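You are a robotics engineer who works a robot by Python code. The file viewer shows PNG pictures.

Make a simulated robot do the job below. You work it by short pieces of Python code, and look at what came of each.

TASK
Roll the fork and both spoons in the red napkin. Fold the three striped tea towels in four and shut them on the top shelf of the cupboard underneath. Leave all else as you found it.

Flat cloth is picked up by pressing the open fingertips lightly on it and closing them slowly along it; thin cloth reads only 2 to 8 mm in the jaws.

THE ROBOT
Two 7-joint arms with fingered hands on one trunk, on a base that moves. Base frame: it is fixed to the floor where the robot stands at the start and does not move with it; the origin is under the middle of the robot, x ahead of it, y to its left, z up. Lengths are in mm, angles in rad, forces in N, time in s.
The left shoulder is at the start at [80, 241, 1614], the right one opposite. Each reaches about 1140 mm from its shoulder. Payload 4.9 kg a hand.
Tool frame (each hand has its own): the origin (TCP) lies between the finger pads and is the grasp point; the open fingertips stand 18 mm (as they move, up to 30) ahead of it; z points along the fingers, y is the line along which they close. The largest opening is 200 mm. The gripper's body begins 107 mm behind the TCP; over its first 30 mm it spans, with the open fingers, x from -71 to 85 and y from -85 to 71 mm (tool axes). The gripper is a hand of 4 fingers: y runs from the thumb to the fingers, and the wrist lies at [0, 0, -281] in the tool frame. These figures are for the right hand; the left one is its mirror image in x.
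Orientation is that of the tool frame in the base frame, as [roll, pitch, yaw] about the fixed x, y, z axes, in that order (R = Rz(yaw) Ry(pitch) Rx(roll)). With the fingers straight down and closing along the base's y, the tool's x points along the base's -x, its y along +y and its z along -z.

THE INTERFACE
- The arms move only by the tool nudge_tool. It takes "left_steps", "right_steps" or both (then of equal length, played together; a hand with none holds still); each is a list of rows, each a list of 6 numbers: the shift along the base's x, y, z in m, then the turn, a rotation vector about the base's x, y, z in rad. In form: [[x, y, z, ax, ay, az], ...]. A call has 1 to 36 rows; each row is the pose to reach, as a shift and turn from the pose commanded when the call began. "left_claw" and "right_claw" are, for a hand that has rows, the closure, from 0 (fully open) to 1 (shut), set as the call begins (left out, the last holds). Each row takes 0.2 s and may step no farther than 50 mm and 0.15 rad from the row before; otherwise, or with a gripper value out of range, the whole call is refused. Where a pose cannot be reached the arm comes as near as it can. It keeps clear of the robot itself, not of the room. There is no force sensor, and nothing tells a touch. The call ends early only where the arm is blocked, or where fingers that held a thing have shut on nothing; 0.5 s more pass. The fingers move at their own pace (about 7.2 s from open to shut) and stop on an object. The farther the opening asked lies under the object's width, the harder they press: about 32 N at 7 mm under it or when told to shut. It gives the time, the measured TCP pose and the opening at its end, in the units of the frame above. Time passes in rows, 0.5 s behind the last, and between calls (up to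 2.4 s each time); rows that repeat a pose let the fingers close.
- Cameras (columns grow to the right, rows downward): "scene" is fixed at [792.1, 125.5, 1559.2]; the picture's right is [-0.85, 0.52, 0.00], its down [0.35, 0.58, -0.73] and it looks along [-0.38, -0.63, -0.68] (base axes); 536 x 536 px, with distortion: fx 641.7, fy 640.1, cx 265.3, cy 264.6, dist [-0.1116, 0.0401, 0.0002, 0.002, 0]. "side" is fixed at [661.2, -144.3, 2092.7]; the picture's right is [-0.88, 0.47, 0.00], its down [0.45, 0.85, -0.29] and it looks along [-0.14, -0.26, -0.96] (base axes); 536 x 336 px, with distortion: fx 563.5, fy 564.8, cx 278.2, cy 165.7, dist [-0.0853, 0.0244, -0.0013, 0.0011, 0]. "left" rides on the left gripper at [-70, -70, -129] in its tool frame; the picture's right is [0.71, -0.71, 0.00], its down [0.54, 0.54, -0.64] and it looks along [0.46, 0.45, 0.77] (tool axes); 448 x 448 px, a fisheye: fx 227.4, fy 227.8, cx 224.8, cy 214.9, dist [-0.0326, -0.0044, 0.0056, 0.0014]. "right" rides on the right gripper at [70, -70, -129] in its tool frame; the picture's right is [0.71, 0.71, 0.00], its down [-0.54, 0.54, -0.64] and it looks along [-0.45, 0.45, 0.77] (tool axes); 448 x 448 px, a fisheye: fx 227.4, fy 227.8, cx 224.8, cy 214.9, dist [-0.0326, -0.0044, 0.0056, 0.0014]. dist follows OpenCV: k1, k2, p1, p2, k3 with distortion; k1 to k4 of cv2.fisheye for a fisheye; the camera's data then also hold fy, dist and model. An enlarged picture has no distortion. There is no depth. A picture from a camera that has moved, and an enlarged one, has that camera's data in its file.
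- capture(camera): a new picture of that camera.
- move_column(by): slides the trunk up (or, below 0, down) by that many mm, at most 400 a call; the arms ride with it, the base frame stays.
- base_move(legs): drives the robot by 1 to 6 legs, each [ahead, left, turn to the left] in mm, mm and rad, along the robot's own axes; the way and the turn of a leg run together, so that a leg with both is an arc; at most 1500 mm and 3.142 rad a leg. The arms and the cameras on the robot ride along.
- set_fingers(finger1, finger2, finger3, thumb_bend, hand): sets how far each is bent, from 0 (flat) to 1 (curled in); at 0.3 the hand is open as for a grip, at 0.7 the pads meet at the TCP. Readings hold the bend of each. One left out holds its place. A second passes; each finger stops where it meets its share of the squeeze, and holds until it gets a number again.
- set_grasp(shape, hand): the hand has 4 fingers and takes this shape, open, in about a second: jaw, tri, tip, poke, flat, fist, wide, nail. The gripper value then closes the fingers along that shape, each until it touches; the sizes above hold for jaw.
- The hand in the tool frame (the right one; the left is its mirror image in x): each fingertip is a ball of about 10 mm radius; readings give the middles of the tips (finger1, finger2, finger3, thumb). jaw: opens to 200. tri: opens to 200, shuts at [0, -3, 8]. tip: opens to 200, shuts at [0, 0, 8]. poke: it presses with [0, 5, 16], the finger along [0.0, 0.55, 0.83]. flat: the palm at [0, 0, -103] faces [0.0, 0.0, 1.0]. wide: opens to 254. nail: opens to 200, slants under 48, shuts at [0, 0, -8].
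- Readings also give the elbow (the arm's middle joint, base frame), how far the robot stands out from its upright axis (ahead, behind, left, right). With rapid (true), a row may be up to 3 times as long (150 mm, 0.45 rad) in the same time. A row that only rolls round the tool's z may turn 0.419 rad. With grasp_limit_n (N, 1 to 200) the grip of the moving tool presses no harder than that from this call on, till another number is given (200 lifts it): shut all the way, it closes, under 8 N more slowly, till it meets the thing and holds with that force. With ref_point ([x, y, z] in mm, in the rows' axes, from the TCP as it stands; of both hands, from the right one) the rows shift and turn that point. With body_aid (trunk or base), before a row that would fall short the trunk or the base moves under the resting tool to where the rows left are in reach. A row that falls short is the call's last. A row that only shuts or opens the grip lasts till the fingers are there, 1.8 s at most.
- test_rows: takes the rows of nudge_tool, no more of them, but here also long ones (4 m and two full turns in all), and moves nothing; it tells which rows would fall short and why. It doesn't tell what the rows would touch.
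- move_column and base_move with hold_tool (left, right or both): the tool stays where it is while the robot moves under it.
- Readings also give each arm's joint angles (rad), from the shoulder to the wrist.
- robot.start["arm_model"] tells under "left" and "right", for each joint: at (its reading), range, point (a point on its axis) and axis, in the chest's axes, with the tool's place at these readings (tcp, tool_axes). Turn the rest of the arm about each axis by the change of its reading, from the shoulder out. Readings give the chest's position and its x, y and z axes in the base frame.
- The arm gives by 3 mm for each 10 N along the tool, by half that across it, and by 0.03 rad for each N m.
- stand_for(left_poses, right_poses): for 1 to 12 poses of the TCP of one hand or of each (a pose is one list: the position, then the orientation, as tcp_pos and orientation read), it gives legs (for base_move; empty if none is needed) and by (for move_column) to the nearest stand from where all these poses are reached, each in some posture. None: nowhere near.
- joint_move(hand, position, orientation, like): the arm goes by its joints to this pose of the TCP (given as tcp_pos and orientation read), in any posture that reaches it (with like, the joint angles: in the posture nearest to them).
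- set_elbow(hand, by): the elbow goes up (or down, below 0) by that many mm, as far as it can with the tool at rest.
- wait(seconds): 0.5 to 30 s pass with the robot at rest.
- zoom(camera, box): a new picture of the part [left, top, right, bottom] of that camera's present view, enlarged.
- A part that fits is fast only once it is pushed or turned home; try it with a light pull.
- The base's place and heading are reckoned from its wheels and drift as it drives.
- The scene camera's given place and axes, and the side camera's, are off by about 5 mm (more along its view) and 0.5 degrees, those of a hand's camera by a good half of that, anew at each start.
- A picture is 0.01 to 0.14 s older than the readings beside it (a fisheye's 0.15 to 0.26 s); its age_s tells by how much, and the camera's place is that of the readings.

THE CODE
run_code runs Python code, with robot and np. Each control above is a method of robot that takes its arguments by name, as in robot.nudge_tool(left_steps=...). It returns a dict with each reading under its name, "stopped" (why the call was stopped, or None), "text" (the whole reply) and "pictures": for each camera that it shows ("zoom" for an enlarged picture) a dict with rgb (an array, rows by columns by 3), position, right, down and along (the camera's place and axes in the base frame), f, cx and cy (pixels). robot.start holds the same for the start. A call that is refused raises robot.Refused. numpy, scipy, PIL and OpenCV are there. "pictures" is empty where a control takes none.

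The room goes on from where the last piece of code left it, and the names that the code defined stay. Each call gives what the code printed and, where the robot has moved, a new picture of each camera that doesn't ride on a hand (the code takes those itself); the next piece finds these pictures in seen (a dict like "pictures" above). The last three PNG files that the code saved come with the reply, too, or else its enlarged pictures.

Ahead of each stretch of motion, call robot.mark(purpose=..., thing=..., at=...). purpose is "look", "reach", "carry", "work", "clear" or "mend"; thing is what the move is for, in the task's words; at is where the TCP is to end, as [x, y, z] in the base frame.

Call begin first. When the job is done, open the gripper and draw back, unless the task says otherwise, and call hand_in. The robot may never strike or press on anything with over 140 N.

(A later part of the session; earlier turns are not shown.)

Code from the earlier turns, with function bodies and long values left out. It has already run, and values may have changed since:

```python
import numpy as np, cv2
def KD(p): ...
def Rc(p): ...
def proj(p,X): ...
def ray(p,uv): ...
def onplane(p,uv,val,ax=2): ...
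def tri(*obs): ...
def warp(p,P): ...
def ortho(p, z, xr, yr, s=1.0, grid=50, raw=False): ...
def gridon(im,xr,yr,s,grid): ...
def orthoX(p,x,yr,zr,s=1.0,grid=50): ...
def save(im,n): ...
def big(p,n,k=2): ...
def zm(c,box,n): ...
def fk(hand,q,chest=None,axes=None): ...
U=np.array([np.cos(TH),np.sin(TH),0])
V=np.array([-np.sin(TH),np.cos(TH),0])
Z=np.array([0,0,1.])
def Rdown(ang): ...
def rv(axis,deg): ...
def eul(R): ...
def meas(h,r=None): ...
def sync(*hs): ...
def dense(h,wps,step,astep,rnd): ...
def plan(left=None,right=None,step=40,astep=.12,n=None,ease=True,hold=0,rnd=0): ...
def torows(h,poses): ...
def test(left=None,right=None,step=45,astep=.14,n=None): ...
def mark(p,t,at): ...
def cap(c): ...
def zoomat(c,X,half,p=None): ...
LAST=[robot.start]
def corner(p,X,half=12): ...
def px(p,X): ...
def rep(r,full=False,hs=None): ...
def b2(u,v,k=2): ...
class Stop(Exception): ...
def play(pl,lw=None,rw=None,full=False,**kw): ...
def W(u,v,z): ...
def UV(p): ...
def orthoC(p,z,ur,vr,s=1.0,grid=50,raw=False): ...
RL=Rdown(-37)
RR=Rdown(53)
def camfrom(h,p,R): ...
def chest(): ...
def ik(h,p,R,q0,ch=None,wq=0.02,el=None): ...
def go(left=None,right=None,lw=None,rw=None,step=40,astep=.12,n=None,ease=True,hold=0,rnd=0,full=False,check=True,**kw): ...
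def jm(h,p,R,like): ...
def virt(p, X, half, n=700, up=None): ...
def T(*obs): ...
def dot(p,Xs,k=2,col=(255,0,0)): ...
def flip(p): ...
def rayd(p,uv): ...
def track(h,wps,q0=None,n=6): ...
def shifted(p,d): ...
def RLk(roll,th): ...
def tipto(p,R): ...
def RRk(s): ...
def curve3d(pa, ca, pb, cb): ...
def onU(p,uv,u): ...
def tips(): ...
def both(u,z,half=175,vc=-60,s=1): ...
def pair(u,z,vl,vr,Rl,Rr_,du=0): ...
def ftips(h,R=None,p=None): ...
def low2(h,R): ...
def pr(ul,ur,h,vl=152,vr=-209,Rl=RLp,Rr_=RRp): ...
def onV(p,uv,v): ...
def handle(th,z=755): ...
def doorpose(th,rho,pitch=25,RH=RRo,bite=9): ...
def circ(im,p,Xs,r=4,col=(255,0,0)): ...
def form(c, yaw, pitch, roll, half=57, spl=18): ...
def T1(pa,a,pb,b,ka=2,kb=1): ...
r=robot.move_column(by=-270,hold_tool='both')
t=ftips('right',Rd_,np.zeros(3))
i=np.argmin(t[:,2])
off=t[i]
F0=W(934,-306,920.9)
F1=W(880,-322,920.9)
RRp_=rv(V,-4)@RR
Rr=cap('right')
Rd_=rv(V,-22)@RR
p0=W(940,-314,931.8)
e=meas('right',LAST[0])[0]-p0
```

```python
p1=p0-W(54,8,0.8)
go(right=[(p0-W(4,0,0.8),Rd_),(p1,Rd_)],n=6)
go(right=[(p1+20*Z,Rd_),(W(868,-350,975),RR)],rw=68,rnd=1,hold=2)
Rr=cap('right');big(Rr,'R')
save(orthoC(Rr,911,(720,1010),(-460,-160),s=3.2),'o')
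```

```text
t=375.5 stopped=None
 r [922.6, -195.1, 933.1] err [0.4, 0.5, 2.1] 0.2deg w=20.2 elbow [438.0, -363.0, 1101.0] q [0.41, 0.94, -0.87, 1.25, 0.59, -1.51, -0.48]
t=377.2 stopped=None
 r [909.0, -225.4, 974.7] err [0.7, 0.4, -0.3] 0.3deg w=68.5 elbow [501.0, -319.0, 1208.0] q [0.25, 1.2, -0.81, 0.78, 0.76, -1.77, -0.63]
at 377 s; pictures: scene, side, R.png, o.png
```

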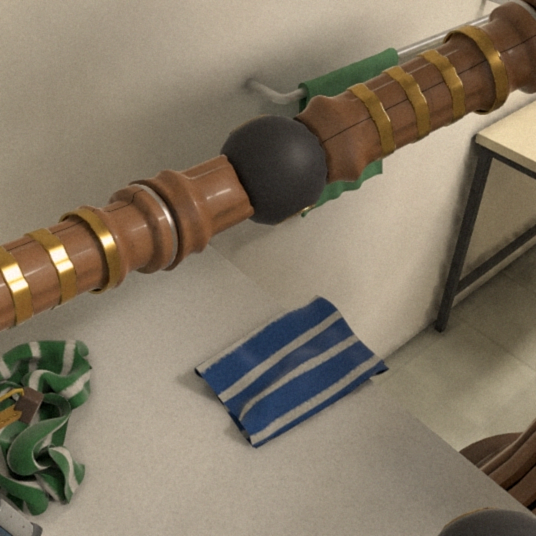

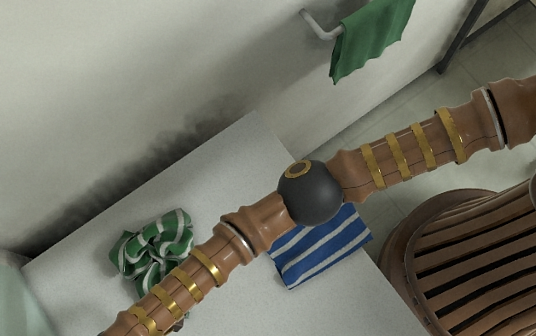

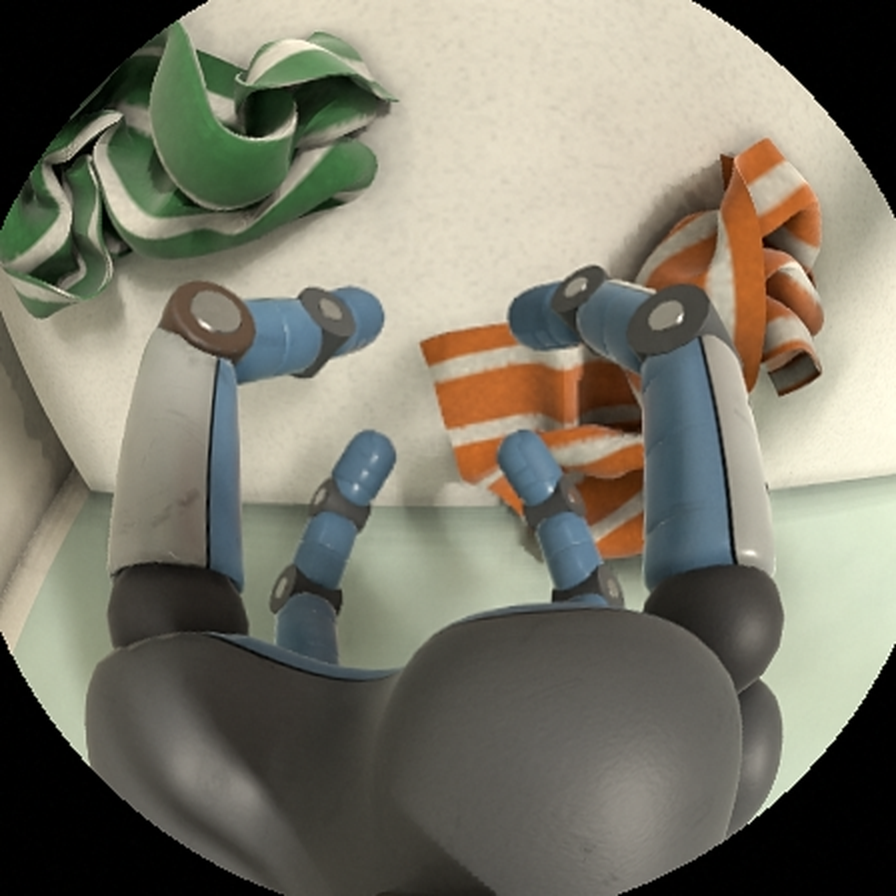

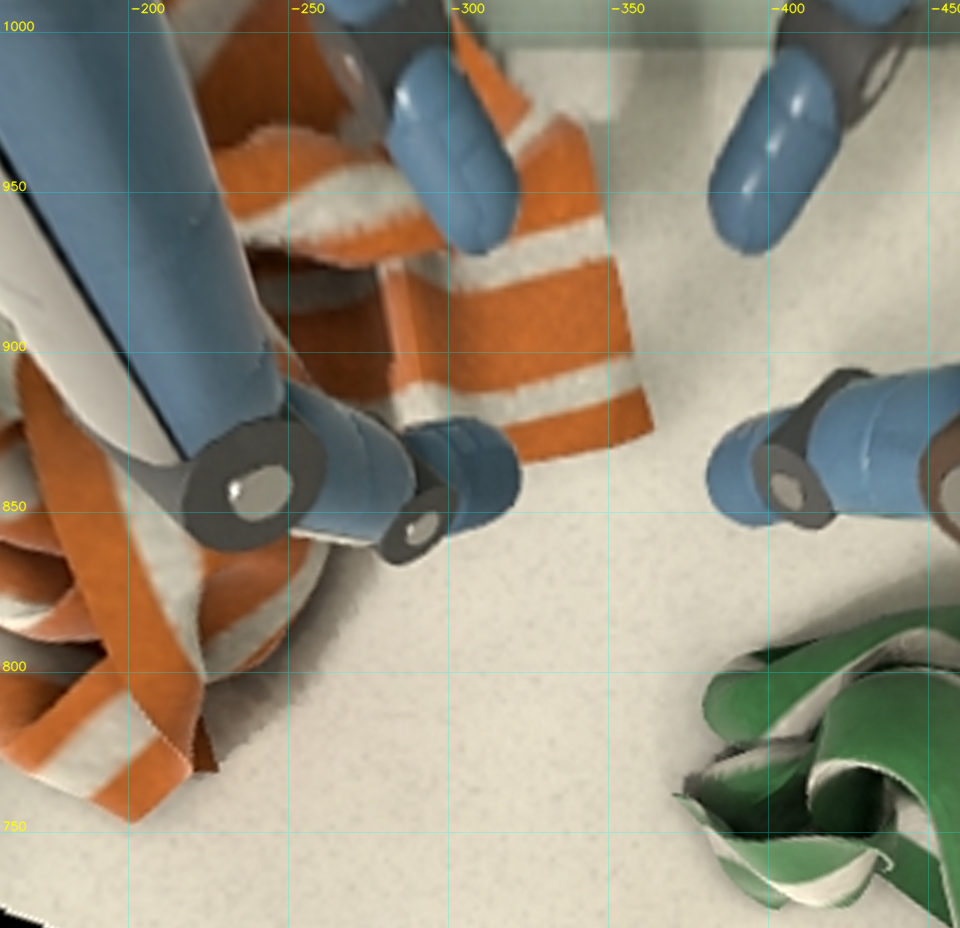

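```python
ZG1=robot.zoom(camera='right',box=[0,0,215,180])['pictures']['zoom'];RG1=Rr
c=W(857.5,-354.5,927.9)
mark('reach','orange striped tea towel, its flat corner',c)
go(right=[(c,RR)],n=4)
go(right=[(c+23.5*(U+V),RR)],rw=0,n=12,ease=False,hold=3,grasp_limit_n=4,full=True)
mark('carry','orange striped tea towel, lifted by its corner',W(800,-320,1270))
go(right=[(W(875,-333,960),rv(V,-5)@RR),(W(830,-335,1010),rv(V,-22)@RR)],rw=0,grasp_limit_n=15,step=25,rnd=1,full=True)
Rr=cap('right');L=cap('left');big(Rr,'R');big(L,'L')
```

```text
t=378.5 stopped=None
 r [899.0, -231.9, 927.7] err [0.5, -0.2, -0.2] 0.3deg w=68.7 elbow [489.0, -328.0, 1181.0] q [0.28, 1.14, -0.85, 0.82, 0.76, -1.71, -0.62]
t=381.6 stopped=None
 r [919.9, -203.9, 929.8] err [1.4, 1.3, 1.9] 0.1deg w=0.0 elbow [507.0, -285.0, 1213.0] q [0.18, 1.21, -0.83, 0.61, 0.76, -1.64, -0.66]
    tips [[15.6, -0.9, 10.5], [-0.1, 13.2, 8.9], [-14.5, -2.3, 9.7], [-0.3, -6.8, 8.2]] bend [0.67, 0.68, 0.67, 0.7]
t=383.2 stopped=None
 r [868.2, -216.7, 1009.8] err [-0.3, -0.5, -0.2] 0.3deg w=0.4 elbow [422.0, -400.0, 1099.0] q [0.52, 0.94, -0.87, 1.52, 0.63, -1.72, -0.43]
    tips [[14.0, -1.2, 9.0], [0.5, 12.7, 8.7], [-12.5, -1.8, 10.2], [-0.2, -7.4, 6.4]] bend [0.68, 0.68, 0.68, 0.7]
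at 383 s; pictures: scene, side, R.png, L.png
```

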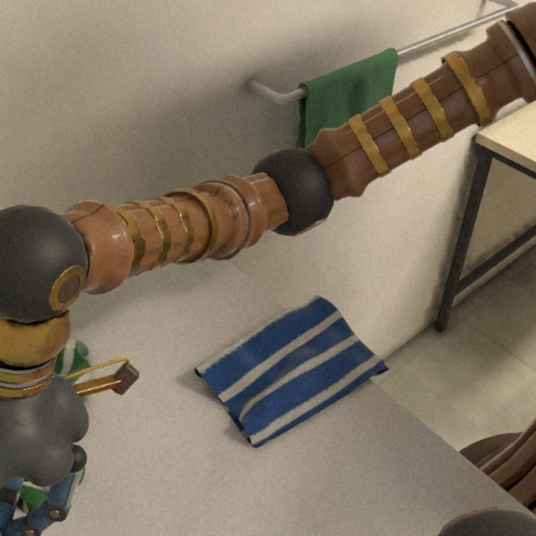

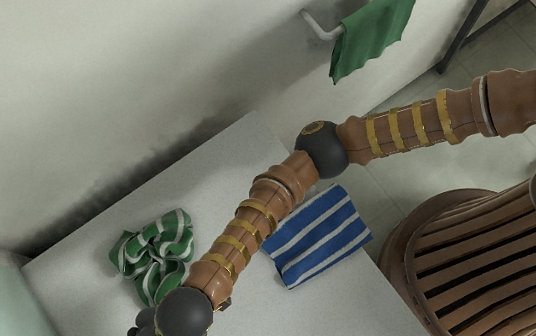

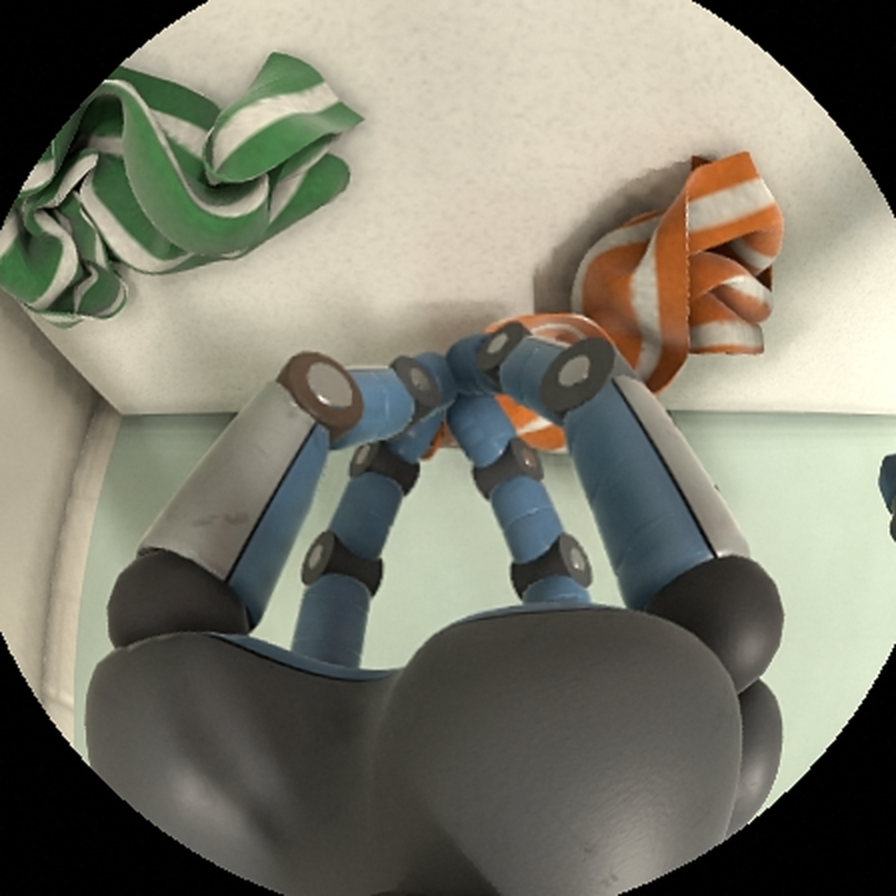

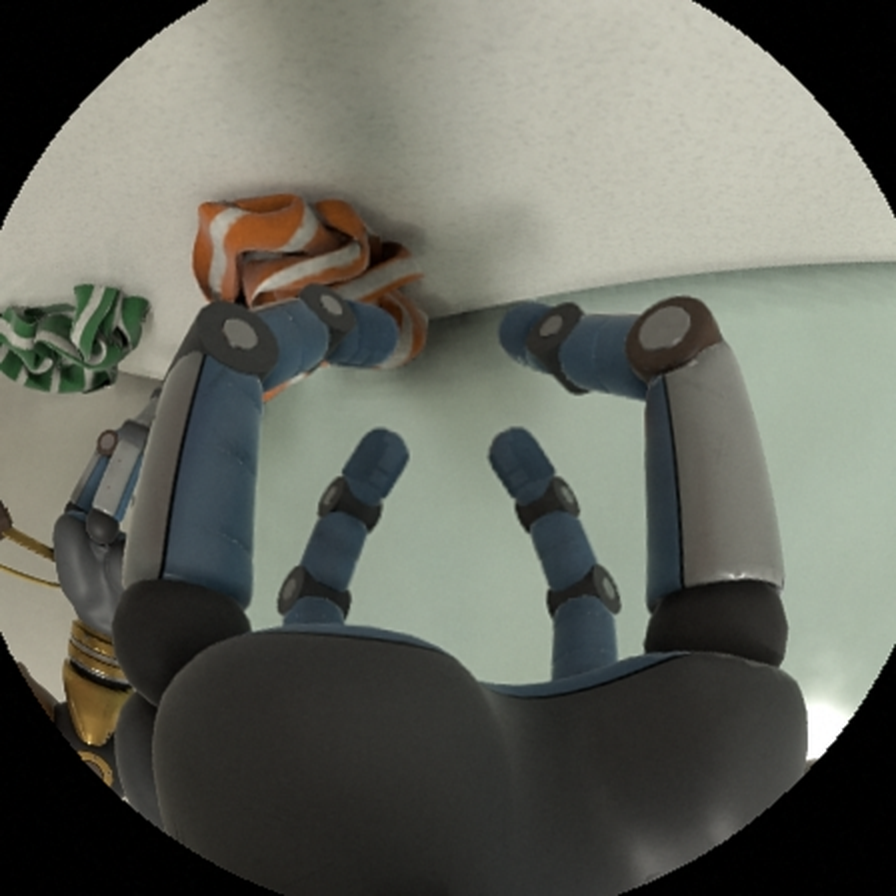

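```python
RG2=Rr
r=robot.move_column(by=270,hold_tool='left');LAST[0]=r;sync('right');rep(r,hs=['left','right'])
Rr=cap('right');L=cap('left');big(Rr,'R');big(L,'L')
```

```text
t=388.1 stopped=None
 l [814.0, 28.0, 1038.8] err [0.1, -0.6, -1.2] 0.3deg w=56.3 elbow [238.0, 208.0, 1194.0] q [-0.19, 0.28, -0.08, 1.53, 0.1, -1.08, -0.91]
 r [868.2, -216.8, 1278.6] err [0.0, 0.0, 0.0] 0.0deg w=0.4 elbow [422.0, -400.0, 1369.0] q [0.52, 0.94, -0.87, 1.52, 0.63, -1.72, -0.42]
at 388 s; pictures: scene, side, R.png, L.png
```

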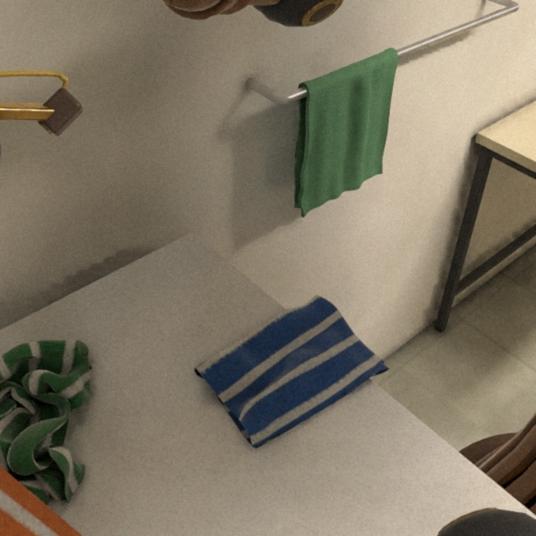

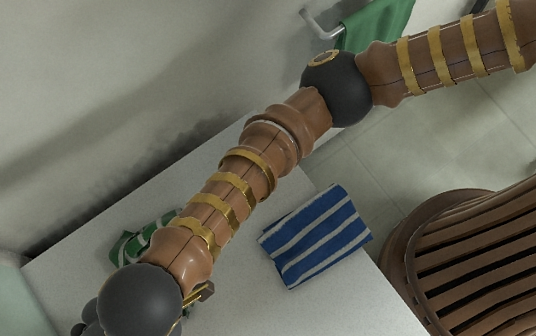

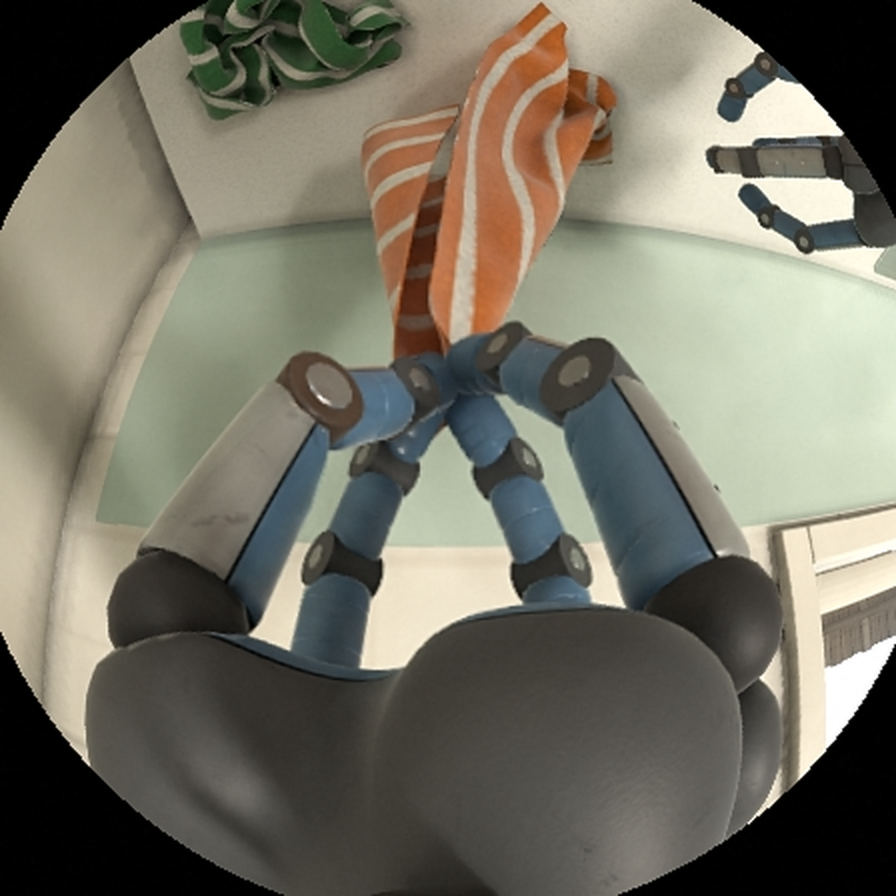

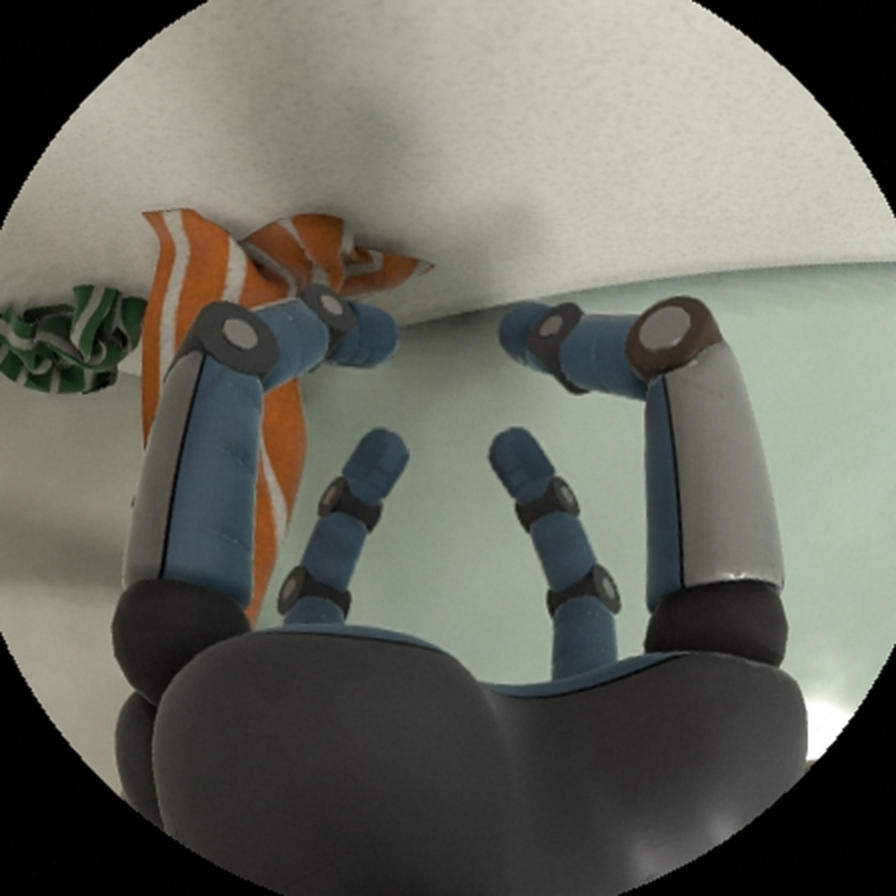

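```python
Rr=cap('right');L=cap('left')
zl=flip(robot.zoom(camera='left',box=[55,80,155,180])['pictures']['zoom'])
zr=flip(robot.zoom(camera='right',box=[225,0,315,90])['pictures']['zoom'])
big(zl,'zl');big(zr,'zr')
print(T1(L,(142,212),Rr,(542,3),2,2))
```

```text
(array([ 734.7, -253.8,  912.3]), [0.8, 0.8])
at 390 s; pictures: zl.png, zr.png
```

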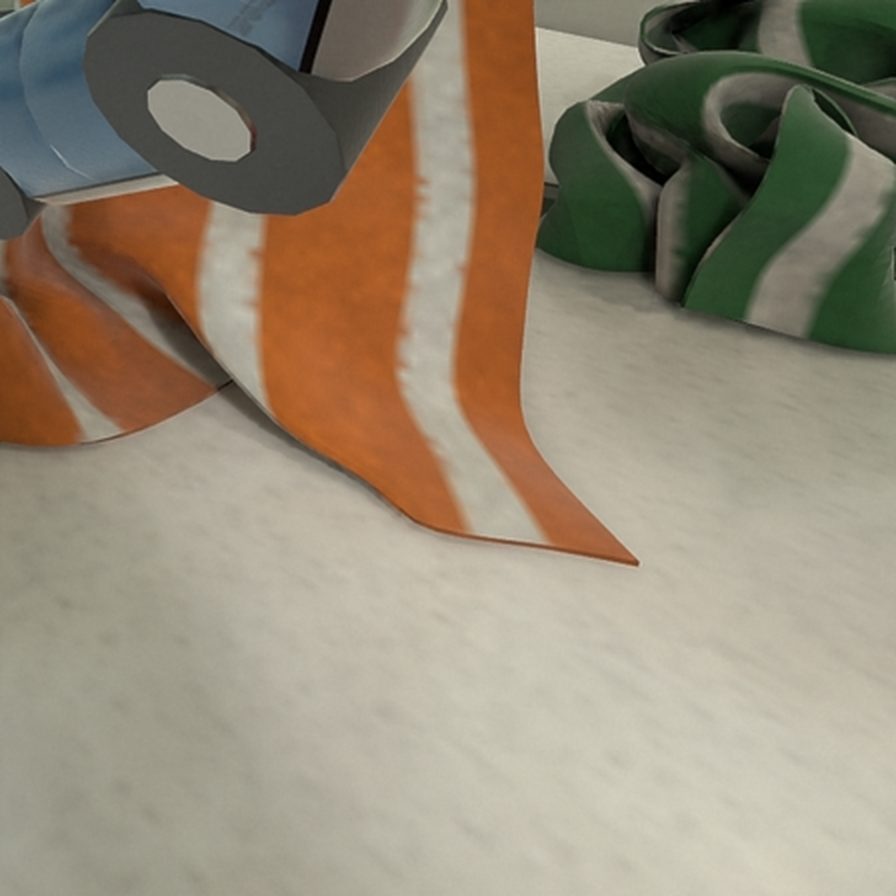

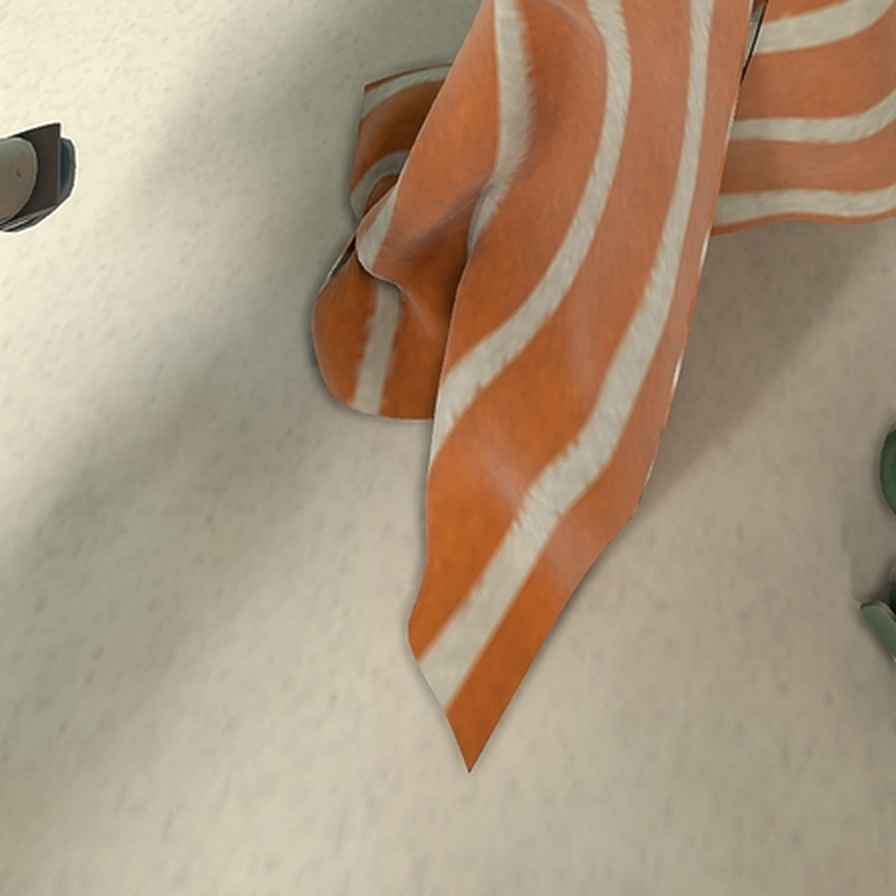

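```python
for nm,a,b in (('S',(638,563),(469,772)),('s1a',(549,545),(447,712)),('s1b',(470,533),(420,660)),('kink',(415,520),(409,630)),('s2',(268,410),(430,468)),('hem',(524,425),(600,555))):
    print(nm,T1(zl,a,zr,b,2,2),UV(onplane(zl,b2(*a),912)).round(0))
ch=curve3d(zr,[(510,700),(560,610),(600,555),(635,515),(660,440),(690,320)],zl,[(638,563),(580,500),(524,425),(521,350),(535,250),(543,160),(535,50)])
```

```text
S (array([ 734.2, -254.2,  912.3]), [0.1, 0.1]) [ 734. -255.  912.]
s1a (array([ 744.3, -245. ,  912.3]), [0.1, 0.1]) [ 744. -245.  912.]
s1b (array([ 753.1, -234.3,  913. ]), [0.1, 0.1]) [ 754. -236.  912.]
kink (array([ 759.4, -228.8,  912.9]), [0.6, 0.6]) [ 761. -230.  912.]
s2 (array([ 789.9, -226.9,  919.8]), [1.0, 1.0]) [ 795. -238.  912.]
hem (array([ 769.1, -286.6,  910.6]), [4.7, 4.7]) [ 763. -283.  912.]
[ 746. -263.  913.] [0.0, 0.0]
[ 761. -276.  921.] [0.0, 0.0]
[ 767. -289.  946.] [0.0, 0.0]
[ 771. -300.  964.] [0.0, 0.0]
[ 779. -309.  992.] [0.6, 0.6]
[ 794. -319.  992.] [11.5, 11.5]
at 390 s; pictures: none, as the robot has not moved
```

```python
RLs=rv(Z,-45)@RL; RRs=rv(V,-45)@RR
mark('reach','orange striped tea towel, its second corner',W(729,-251,929))
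go(left=[(W(745,-150,1020),rv(Z,-38)@rv(V,-25)@RL)],right=[tipto(W(868,-352,1232),RRs)],lw=68,step=30)
r=robot.move_column(by=-170,hold_tool='both');rep(r,hs=['left','right'])
test(left=[(W(725,-245,965),RLs),(W(729,-251,928),RLs),(W(762,-251,928),RLs)])
go(left=[(W(722,-245,965),RLs)],step=30,hold=1)
L=cap('left');big(L,'L')
save(orthoC(L,912,(660,860),(-350,-150),s=4),'o')
```

```text
t=391.7 stopped=None
 l [758.9, -45.5, 1019.6] err [0.3, -0.6, -0.4] 0.1deg w=67.8 elbow [275.0, 181.0, 1212.0] q [-0.27, 0.38, -0.15, 1.45, 0.1, -1.38, -0.89]
 r [901.1, -228.0, 1241.3] err [0.3, 0.9, 1.5] 0.2deg w=0.4 elbow [343.0, -402.0, 1286.0] q [0.66, 0.7, -0.94, 1.66, 0.39, -1.28, -0.5]
t=394.9 stopped=None
 l [759.4, -45.2, 1019.9] err [0.8, -0.3, -0.1] 0.1deg w=67.8 elbow [321.0, 166.9, 1073.0] q [-0.27, 0.51, -0.14, 1.69, 0.12, -1.74, -0.86]
 r [901.0, -228.4, 1242.0] err [0.2, 0.5, 2.2] 0.3deg w=0.4 elbow [408.0, -428.0, 1202.0] q [0.6, 0.94, -0.83, 1.74, 0.54, -1.53, -0.41]
every row is in reach
left fingertips at the last pose, as now bent (base frame): [[747.0, -149.0, 920.0], [796.0, -185.0, 920.0], [832.0, -137.0, 920.0], [784.0, -99.0, 920.0]]
t=396.5 stopped=None
 l [749.2, -143.0, 964.4] err [0.1, -0.9, -0.6] 0.4deg w=67.8 elbow [404.0, 84.0, 1175.0] q [-0.43, 0.84, -0.2, 1.02, 0.15, -1.85, -0.83]
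at 397 s; pictures: scene, side, L.png, o.png
```

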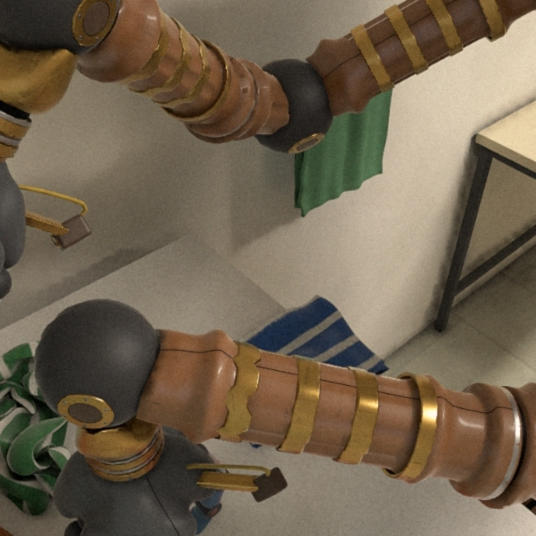

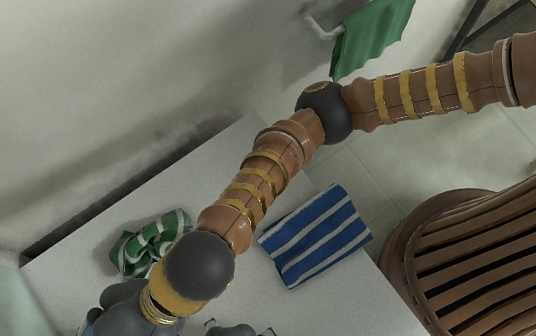

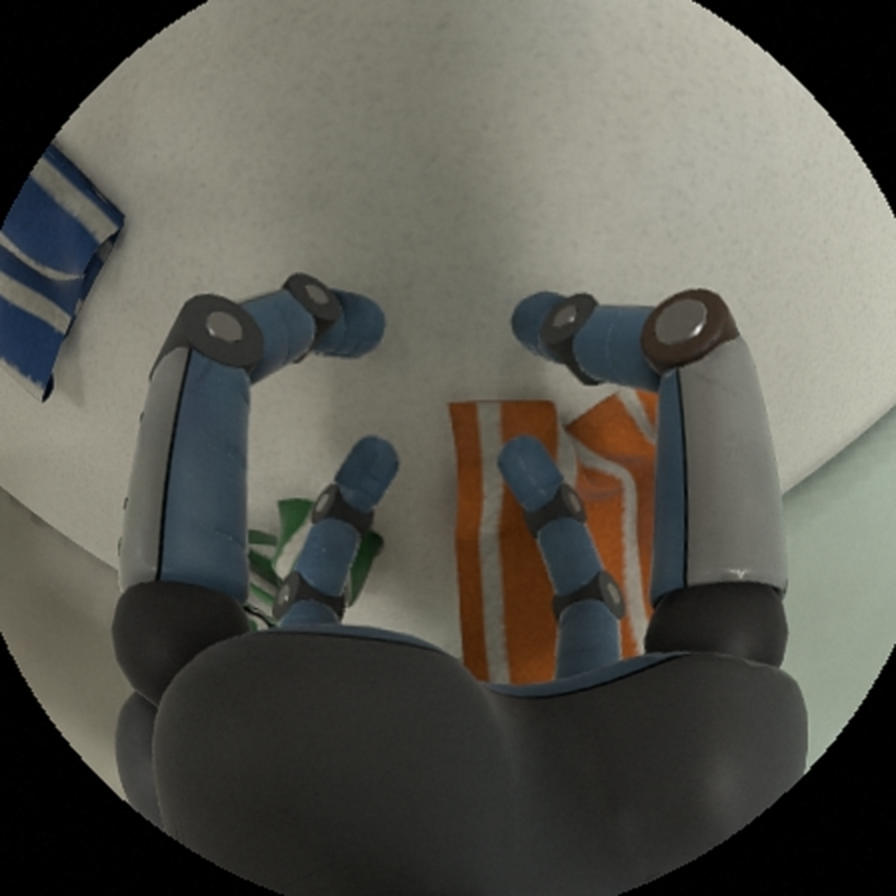

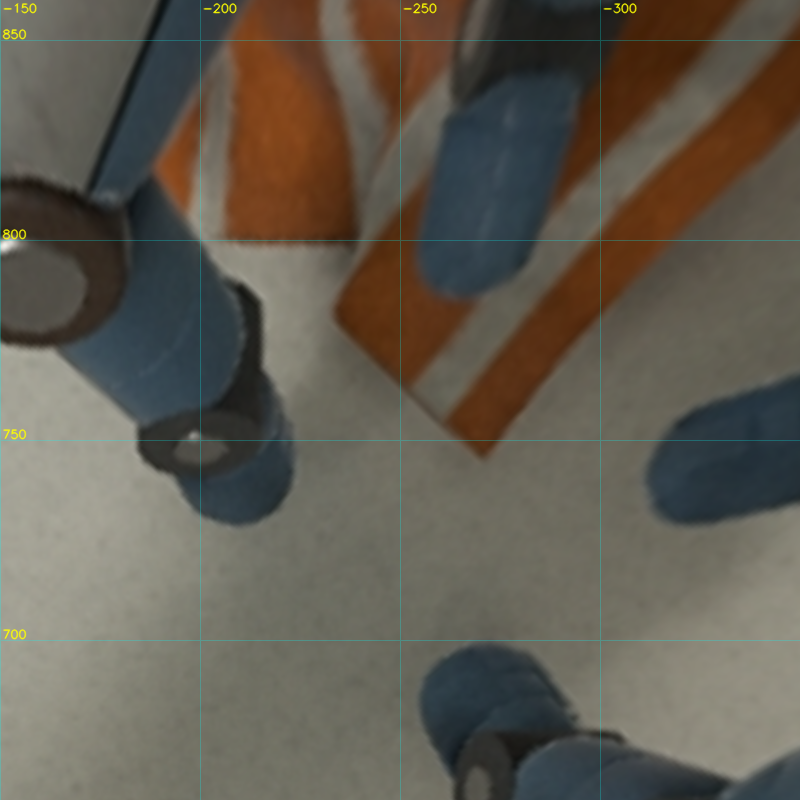

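```python
c=W(738,-266,928.2)
go(left=[(c,RLs)],n=4)
go(left=[(c+33*U,RLs)],lw=0,n=12,ease=False,hold=3,grasp_limit_n=4,full=True)
mark('carry','orange striped tea towel, spread between both hands',W(560,140,1215))
go(left=[(W(765,-255,955),rv(V,-5)@RLs),(W(750,-205,1000),rv(V,-18)@RLs)],right=[tipto(W(850,-345,1205),RRs)],lw=0,rw=0,grasp_limit_n=15,step=25,rnd=1,full=True)
Rr=cap('right');L=cap('left');big(Rr,'R');big(L,'L')
```

```text
t=397.8 stopped=None
 l [769.1, -161.5, 929.3] err [1.3, -0.8, 1.1] 0.2deg w=68.2 elbow [416.0, 67.0, 1202.0] q [-0.46, 0.91, -0.2, 0.8, 0.15, -1.7, -0.83]
t=400.9 stopped=None
 l [803.2, -158.3, 933.9] err [2.7, -2.2, 5.7] 0.3deg w=0.0 elbow [442.0, 55.0, 1255.0] q [-0.46, 1.04, -0.19, 0.55, 0.16, -1.57, -0.88]
    tips [[-9.5, 0.8, 13.6], [-1.5, 13.5, 9.5], [7.6, 1.3, 11.8], [0.7, -10.0, 13.1]] bend [0.67, 0.67, 0.67, 0.7]
t=402.7 stopped=None
 l [771.6, -99.4, 999.2] err [0.4, -0.8, -0.8] 0.2deg w=0.0 elbow [371.0, 125.0, 1122.0] q [-0.34, 0.68, -0.3, 1.38, -0.02, -1.8, -0.84]
    tips [[-9.7, 1.0, 9.8], [0.2, 12.1, 10.2], [10.6, 1.0, 10.4], [-0.5, -9.5, 9.4]] bend [0.69, 0.68, 0.69, 0.7]
 r [882.4, -223.5, 1214.1] err [0.4, 0.9, 1.3] 0.2deg w=0.4 elbow [389.0, -426.0, 1176.0] q [0.63, 0.87, -0.86, 1.8, 0.5, -1.53, -0.41]
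    tips [[14.0, -1.2, 9.0], [0.5, 12.7, 8.7], [-12.5, -1.8, 10.2], [-0.2, -7.4, 6.4]] bend [0.68, 0.68, 0.68, 0.7]
at 403 s; pictures: scene, side, R.png, L.png
```

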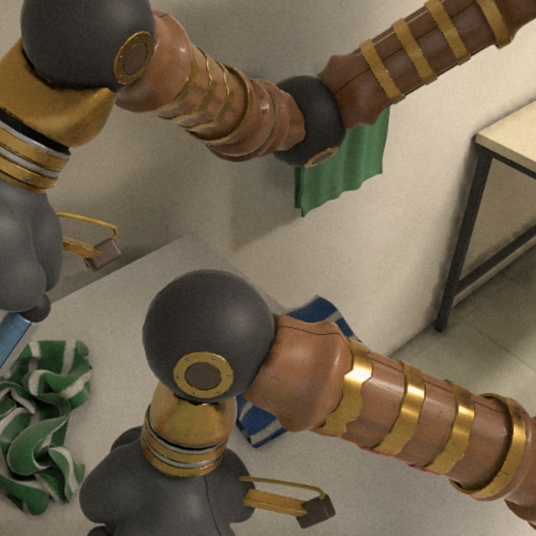

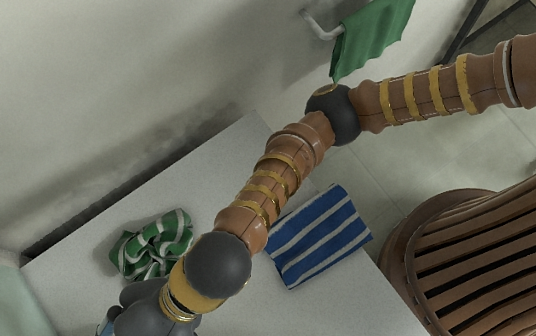

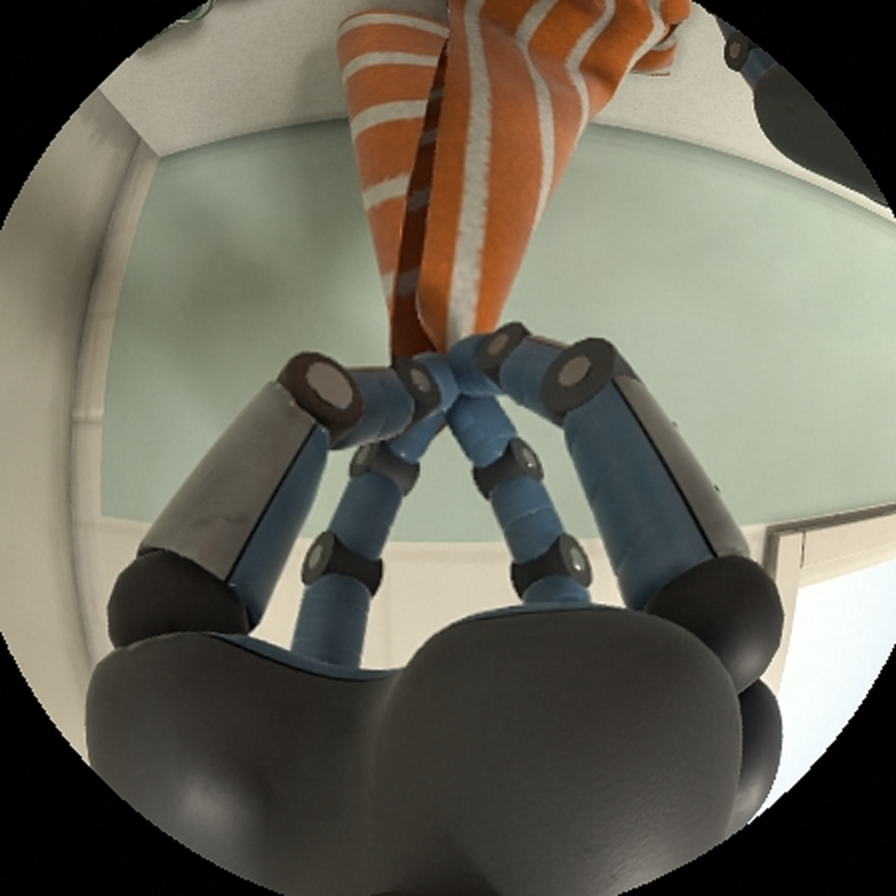

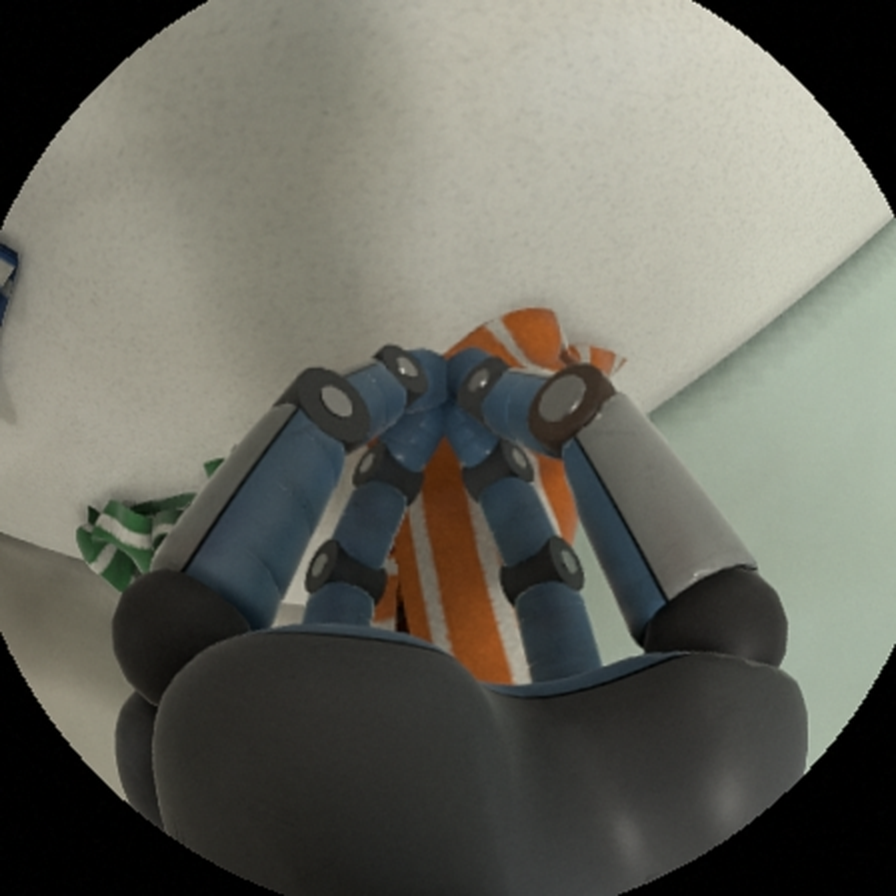

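```python
RLo=rv(Z,-90)@RL; RRn=rv(Z,-8)@RR
def hold2(u,z,pitch,vl=154,vr=-216,dl=-10,dul=0):
    return tipto(W(u+dul,vl,z+dl),rv(V,pitch)@RLo),tipto(W(u,vr,z),rv(V,pitch)@RRn)
a=hold2(690,1075,-42,vl=140,vr=-216)
wl=[(W(725,-60,1045),rv(V,-32)@rv(Z,-65)@RL),a[0]];wr=[tipto(W(780,-290,1150),RRs),a[1]]
track('left',wl);track('right',wr)
go(left=wl,right=wr,step=35,rnd=1)
r=robot.move_column(by=170);LAST[0]=r;sync('left','right');rep(r,hs=['left','right'])
```

```text
left [ 725.  -60. 1045.] [-0.08  0.41 -0.43  1.91 -0.17 -1.82 -1.35] 0.0 0.0 [ 294.  210. 1048.]
left [ 683.  140. 1073.] [ 0.25  0.1  -0.36  2.32 -0.14 -1.7  -2.17] 0.0 0.0 [ 167.  250. 1002.]
right [ 772. -290. 1158.] [ 0.69  0.68 -0.97  2.01  0.36 -1.58 -0.36] 0.0 0.0 [ 336. -403. 1112.]
right [ 683. -216. 1083.] [ 0.73  0.41 -1.11  2.18  0.14 -1.65 -0.24] 0.0 0.0 [ 254. -342. 1042.]
t=407.0 stopped=None
 l [656.6, 233.1, 1073.5] err [0.1, -0.5, 0.3] 0.1deg w=3.4 elbow [164.0, 249.0, 1003.0] q [0.29, 0.1, -0.39, 2.32, -0.13, -1.7, -2.16]
 r [705.7, -117.7, 1084.5] err [-0.4, 1.2, 1.3] 0.4deg w=0.4 elbow [255.0, -346.0, 1044.0] q [0.72, 0.43, -1.12, 2.18, 0.14, -1.66, -0.22]
t=409.6 stopped=None
 l [656.7, 232.7, 1242.3] err [0.0, 0.0, 0.0] 0.0deg w=14.9 elbow [163.0, 248.0, 1172.0] q [0.27, 0.1, -0.38, 2.32, -0.13, -1.7, -2.16]
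 r [706.5, -117.9, 1254.3] err [0.0, 0.0, 0.0] 0.0deg w=0.4 elbow [256.0, -347.0, 1214.0] q [0.72, 0.43, -1.12, 2.18, 0.14, -1.66, -0.22]
at 410 s; pictures: scene, side
```

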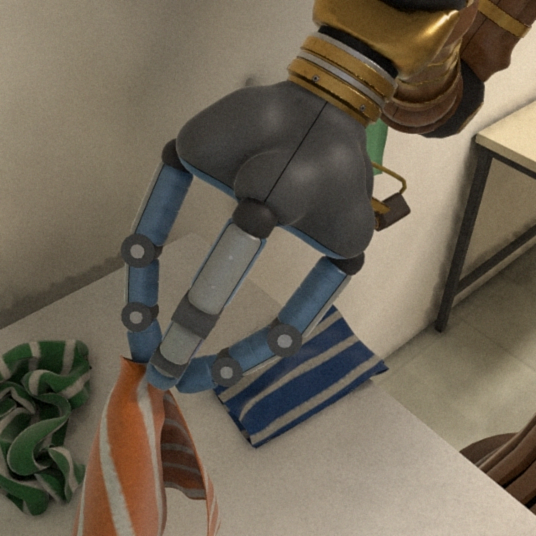

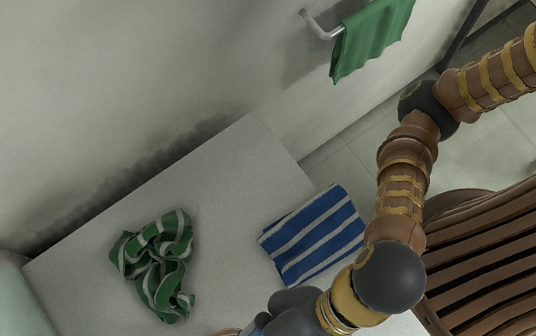

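```python
L=cap('left');Rr=cap('right');S=cap('scene')
tl,tr=tips();ln=[tr+(tl-tr)*s for s in np.linspace(0,1,12)]
save(dot(S,ln),'S');save(dot(L,ln),'L');save(dot(Rr,ln),'R')
```

```text
at 411 s; pictures: S.png, L.png, R.png
```

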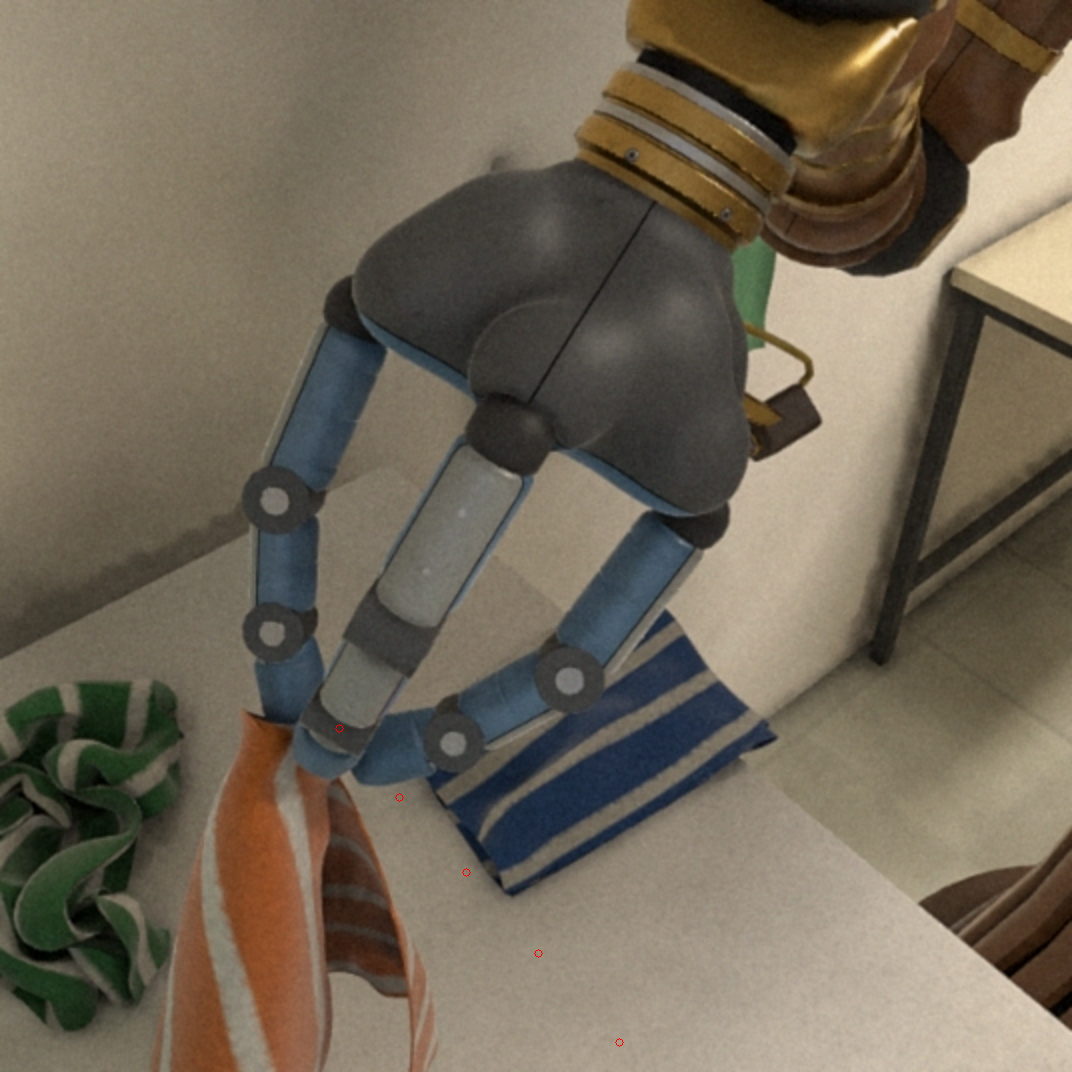

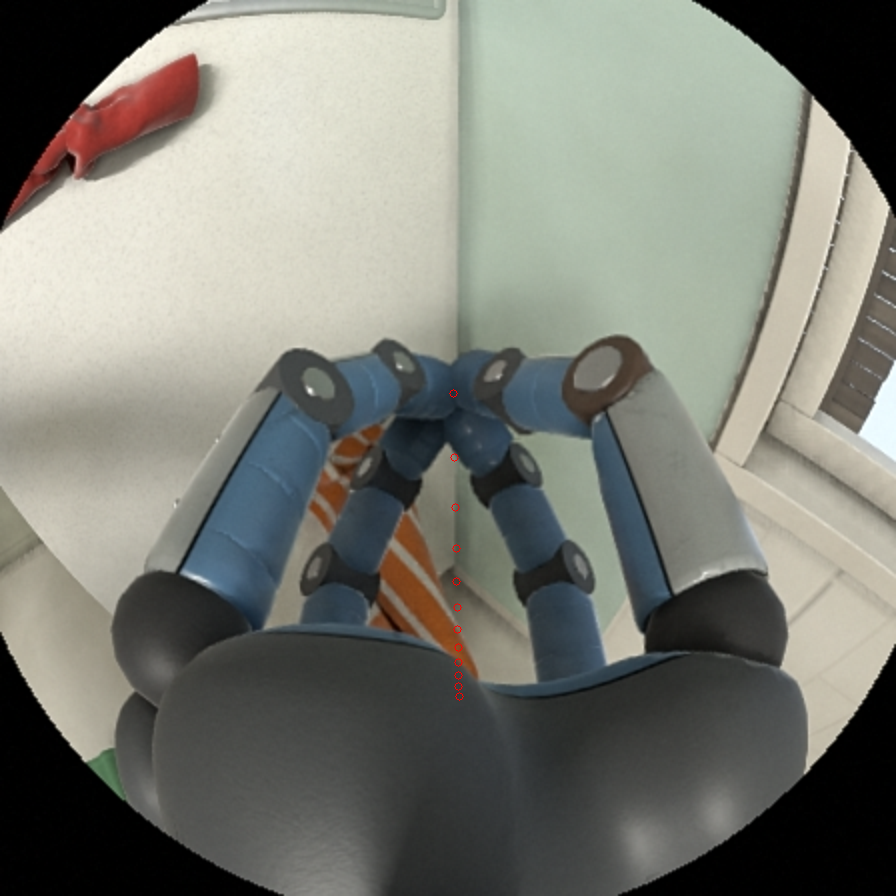

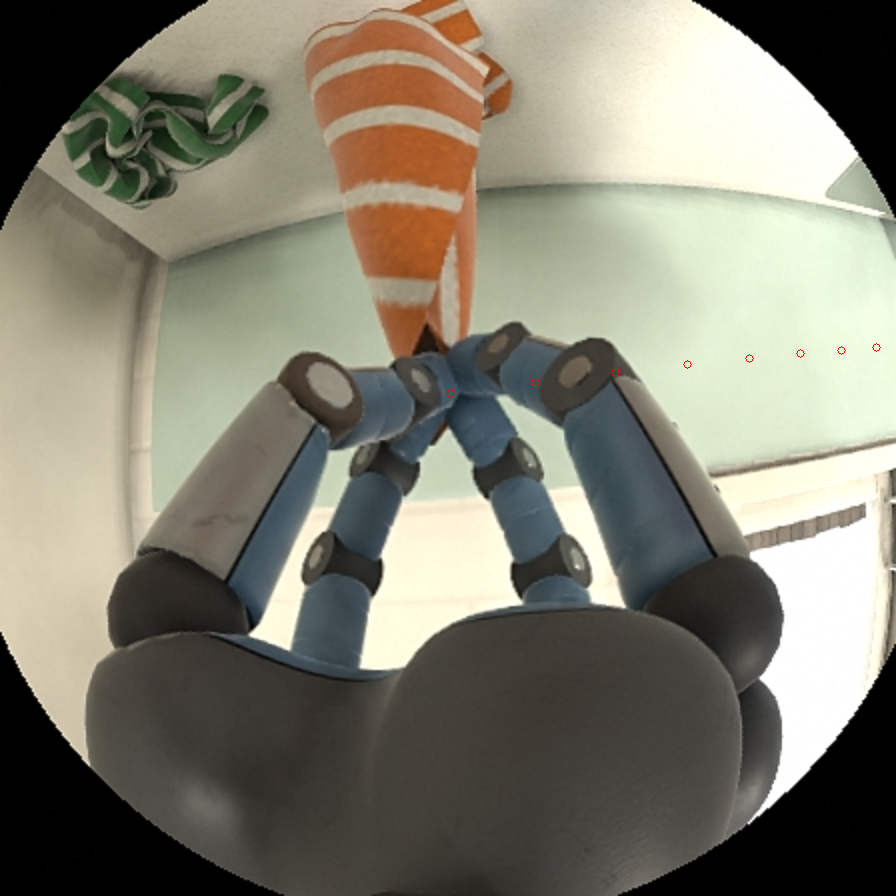

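```python
print({k:v for k,v in LAST[0].items() if k.startswith('left_')})
zr=flip(robot.zoom(camera='right',box=[140,0,280,110])['pictures']['zoom']);big(zr,'zr')
zl=robot.zoom(camera='left',box=[130,185,260,345])['pictures']['zoom'];big(zl,'zl')
```

```text
{'left_tcp_pos': [656.7, 232.7, 1242.3], 'left_orientation': [-2.576, -0.494, -0.791], 'left_gripper_width': 14.9, 'left_shape': 'jaw', 'left_bend': [0.7, 0.69, 0.7, 0.66], 'left_fingertips': [[-10.9, -0.8, 6.2], [-0.6, 12.9, 7.3], [11.1, 0.6, 6.0], [0.3, -16.3, 6.4]], 'left_joint angles': [0.272, 0.098, -0.377, 2.323, -0.134, -1.695, -2.164], 'left_elbow': [163.0, 248.0, 1172.0]}
at 414 s; pictures: zr.png, zl.png
```

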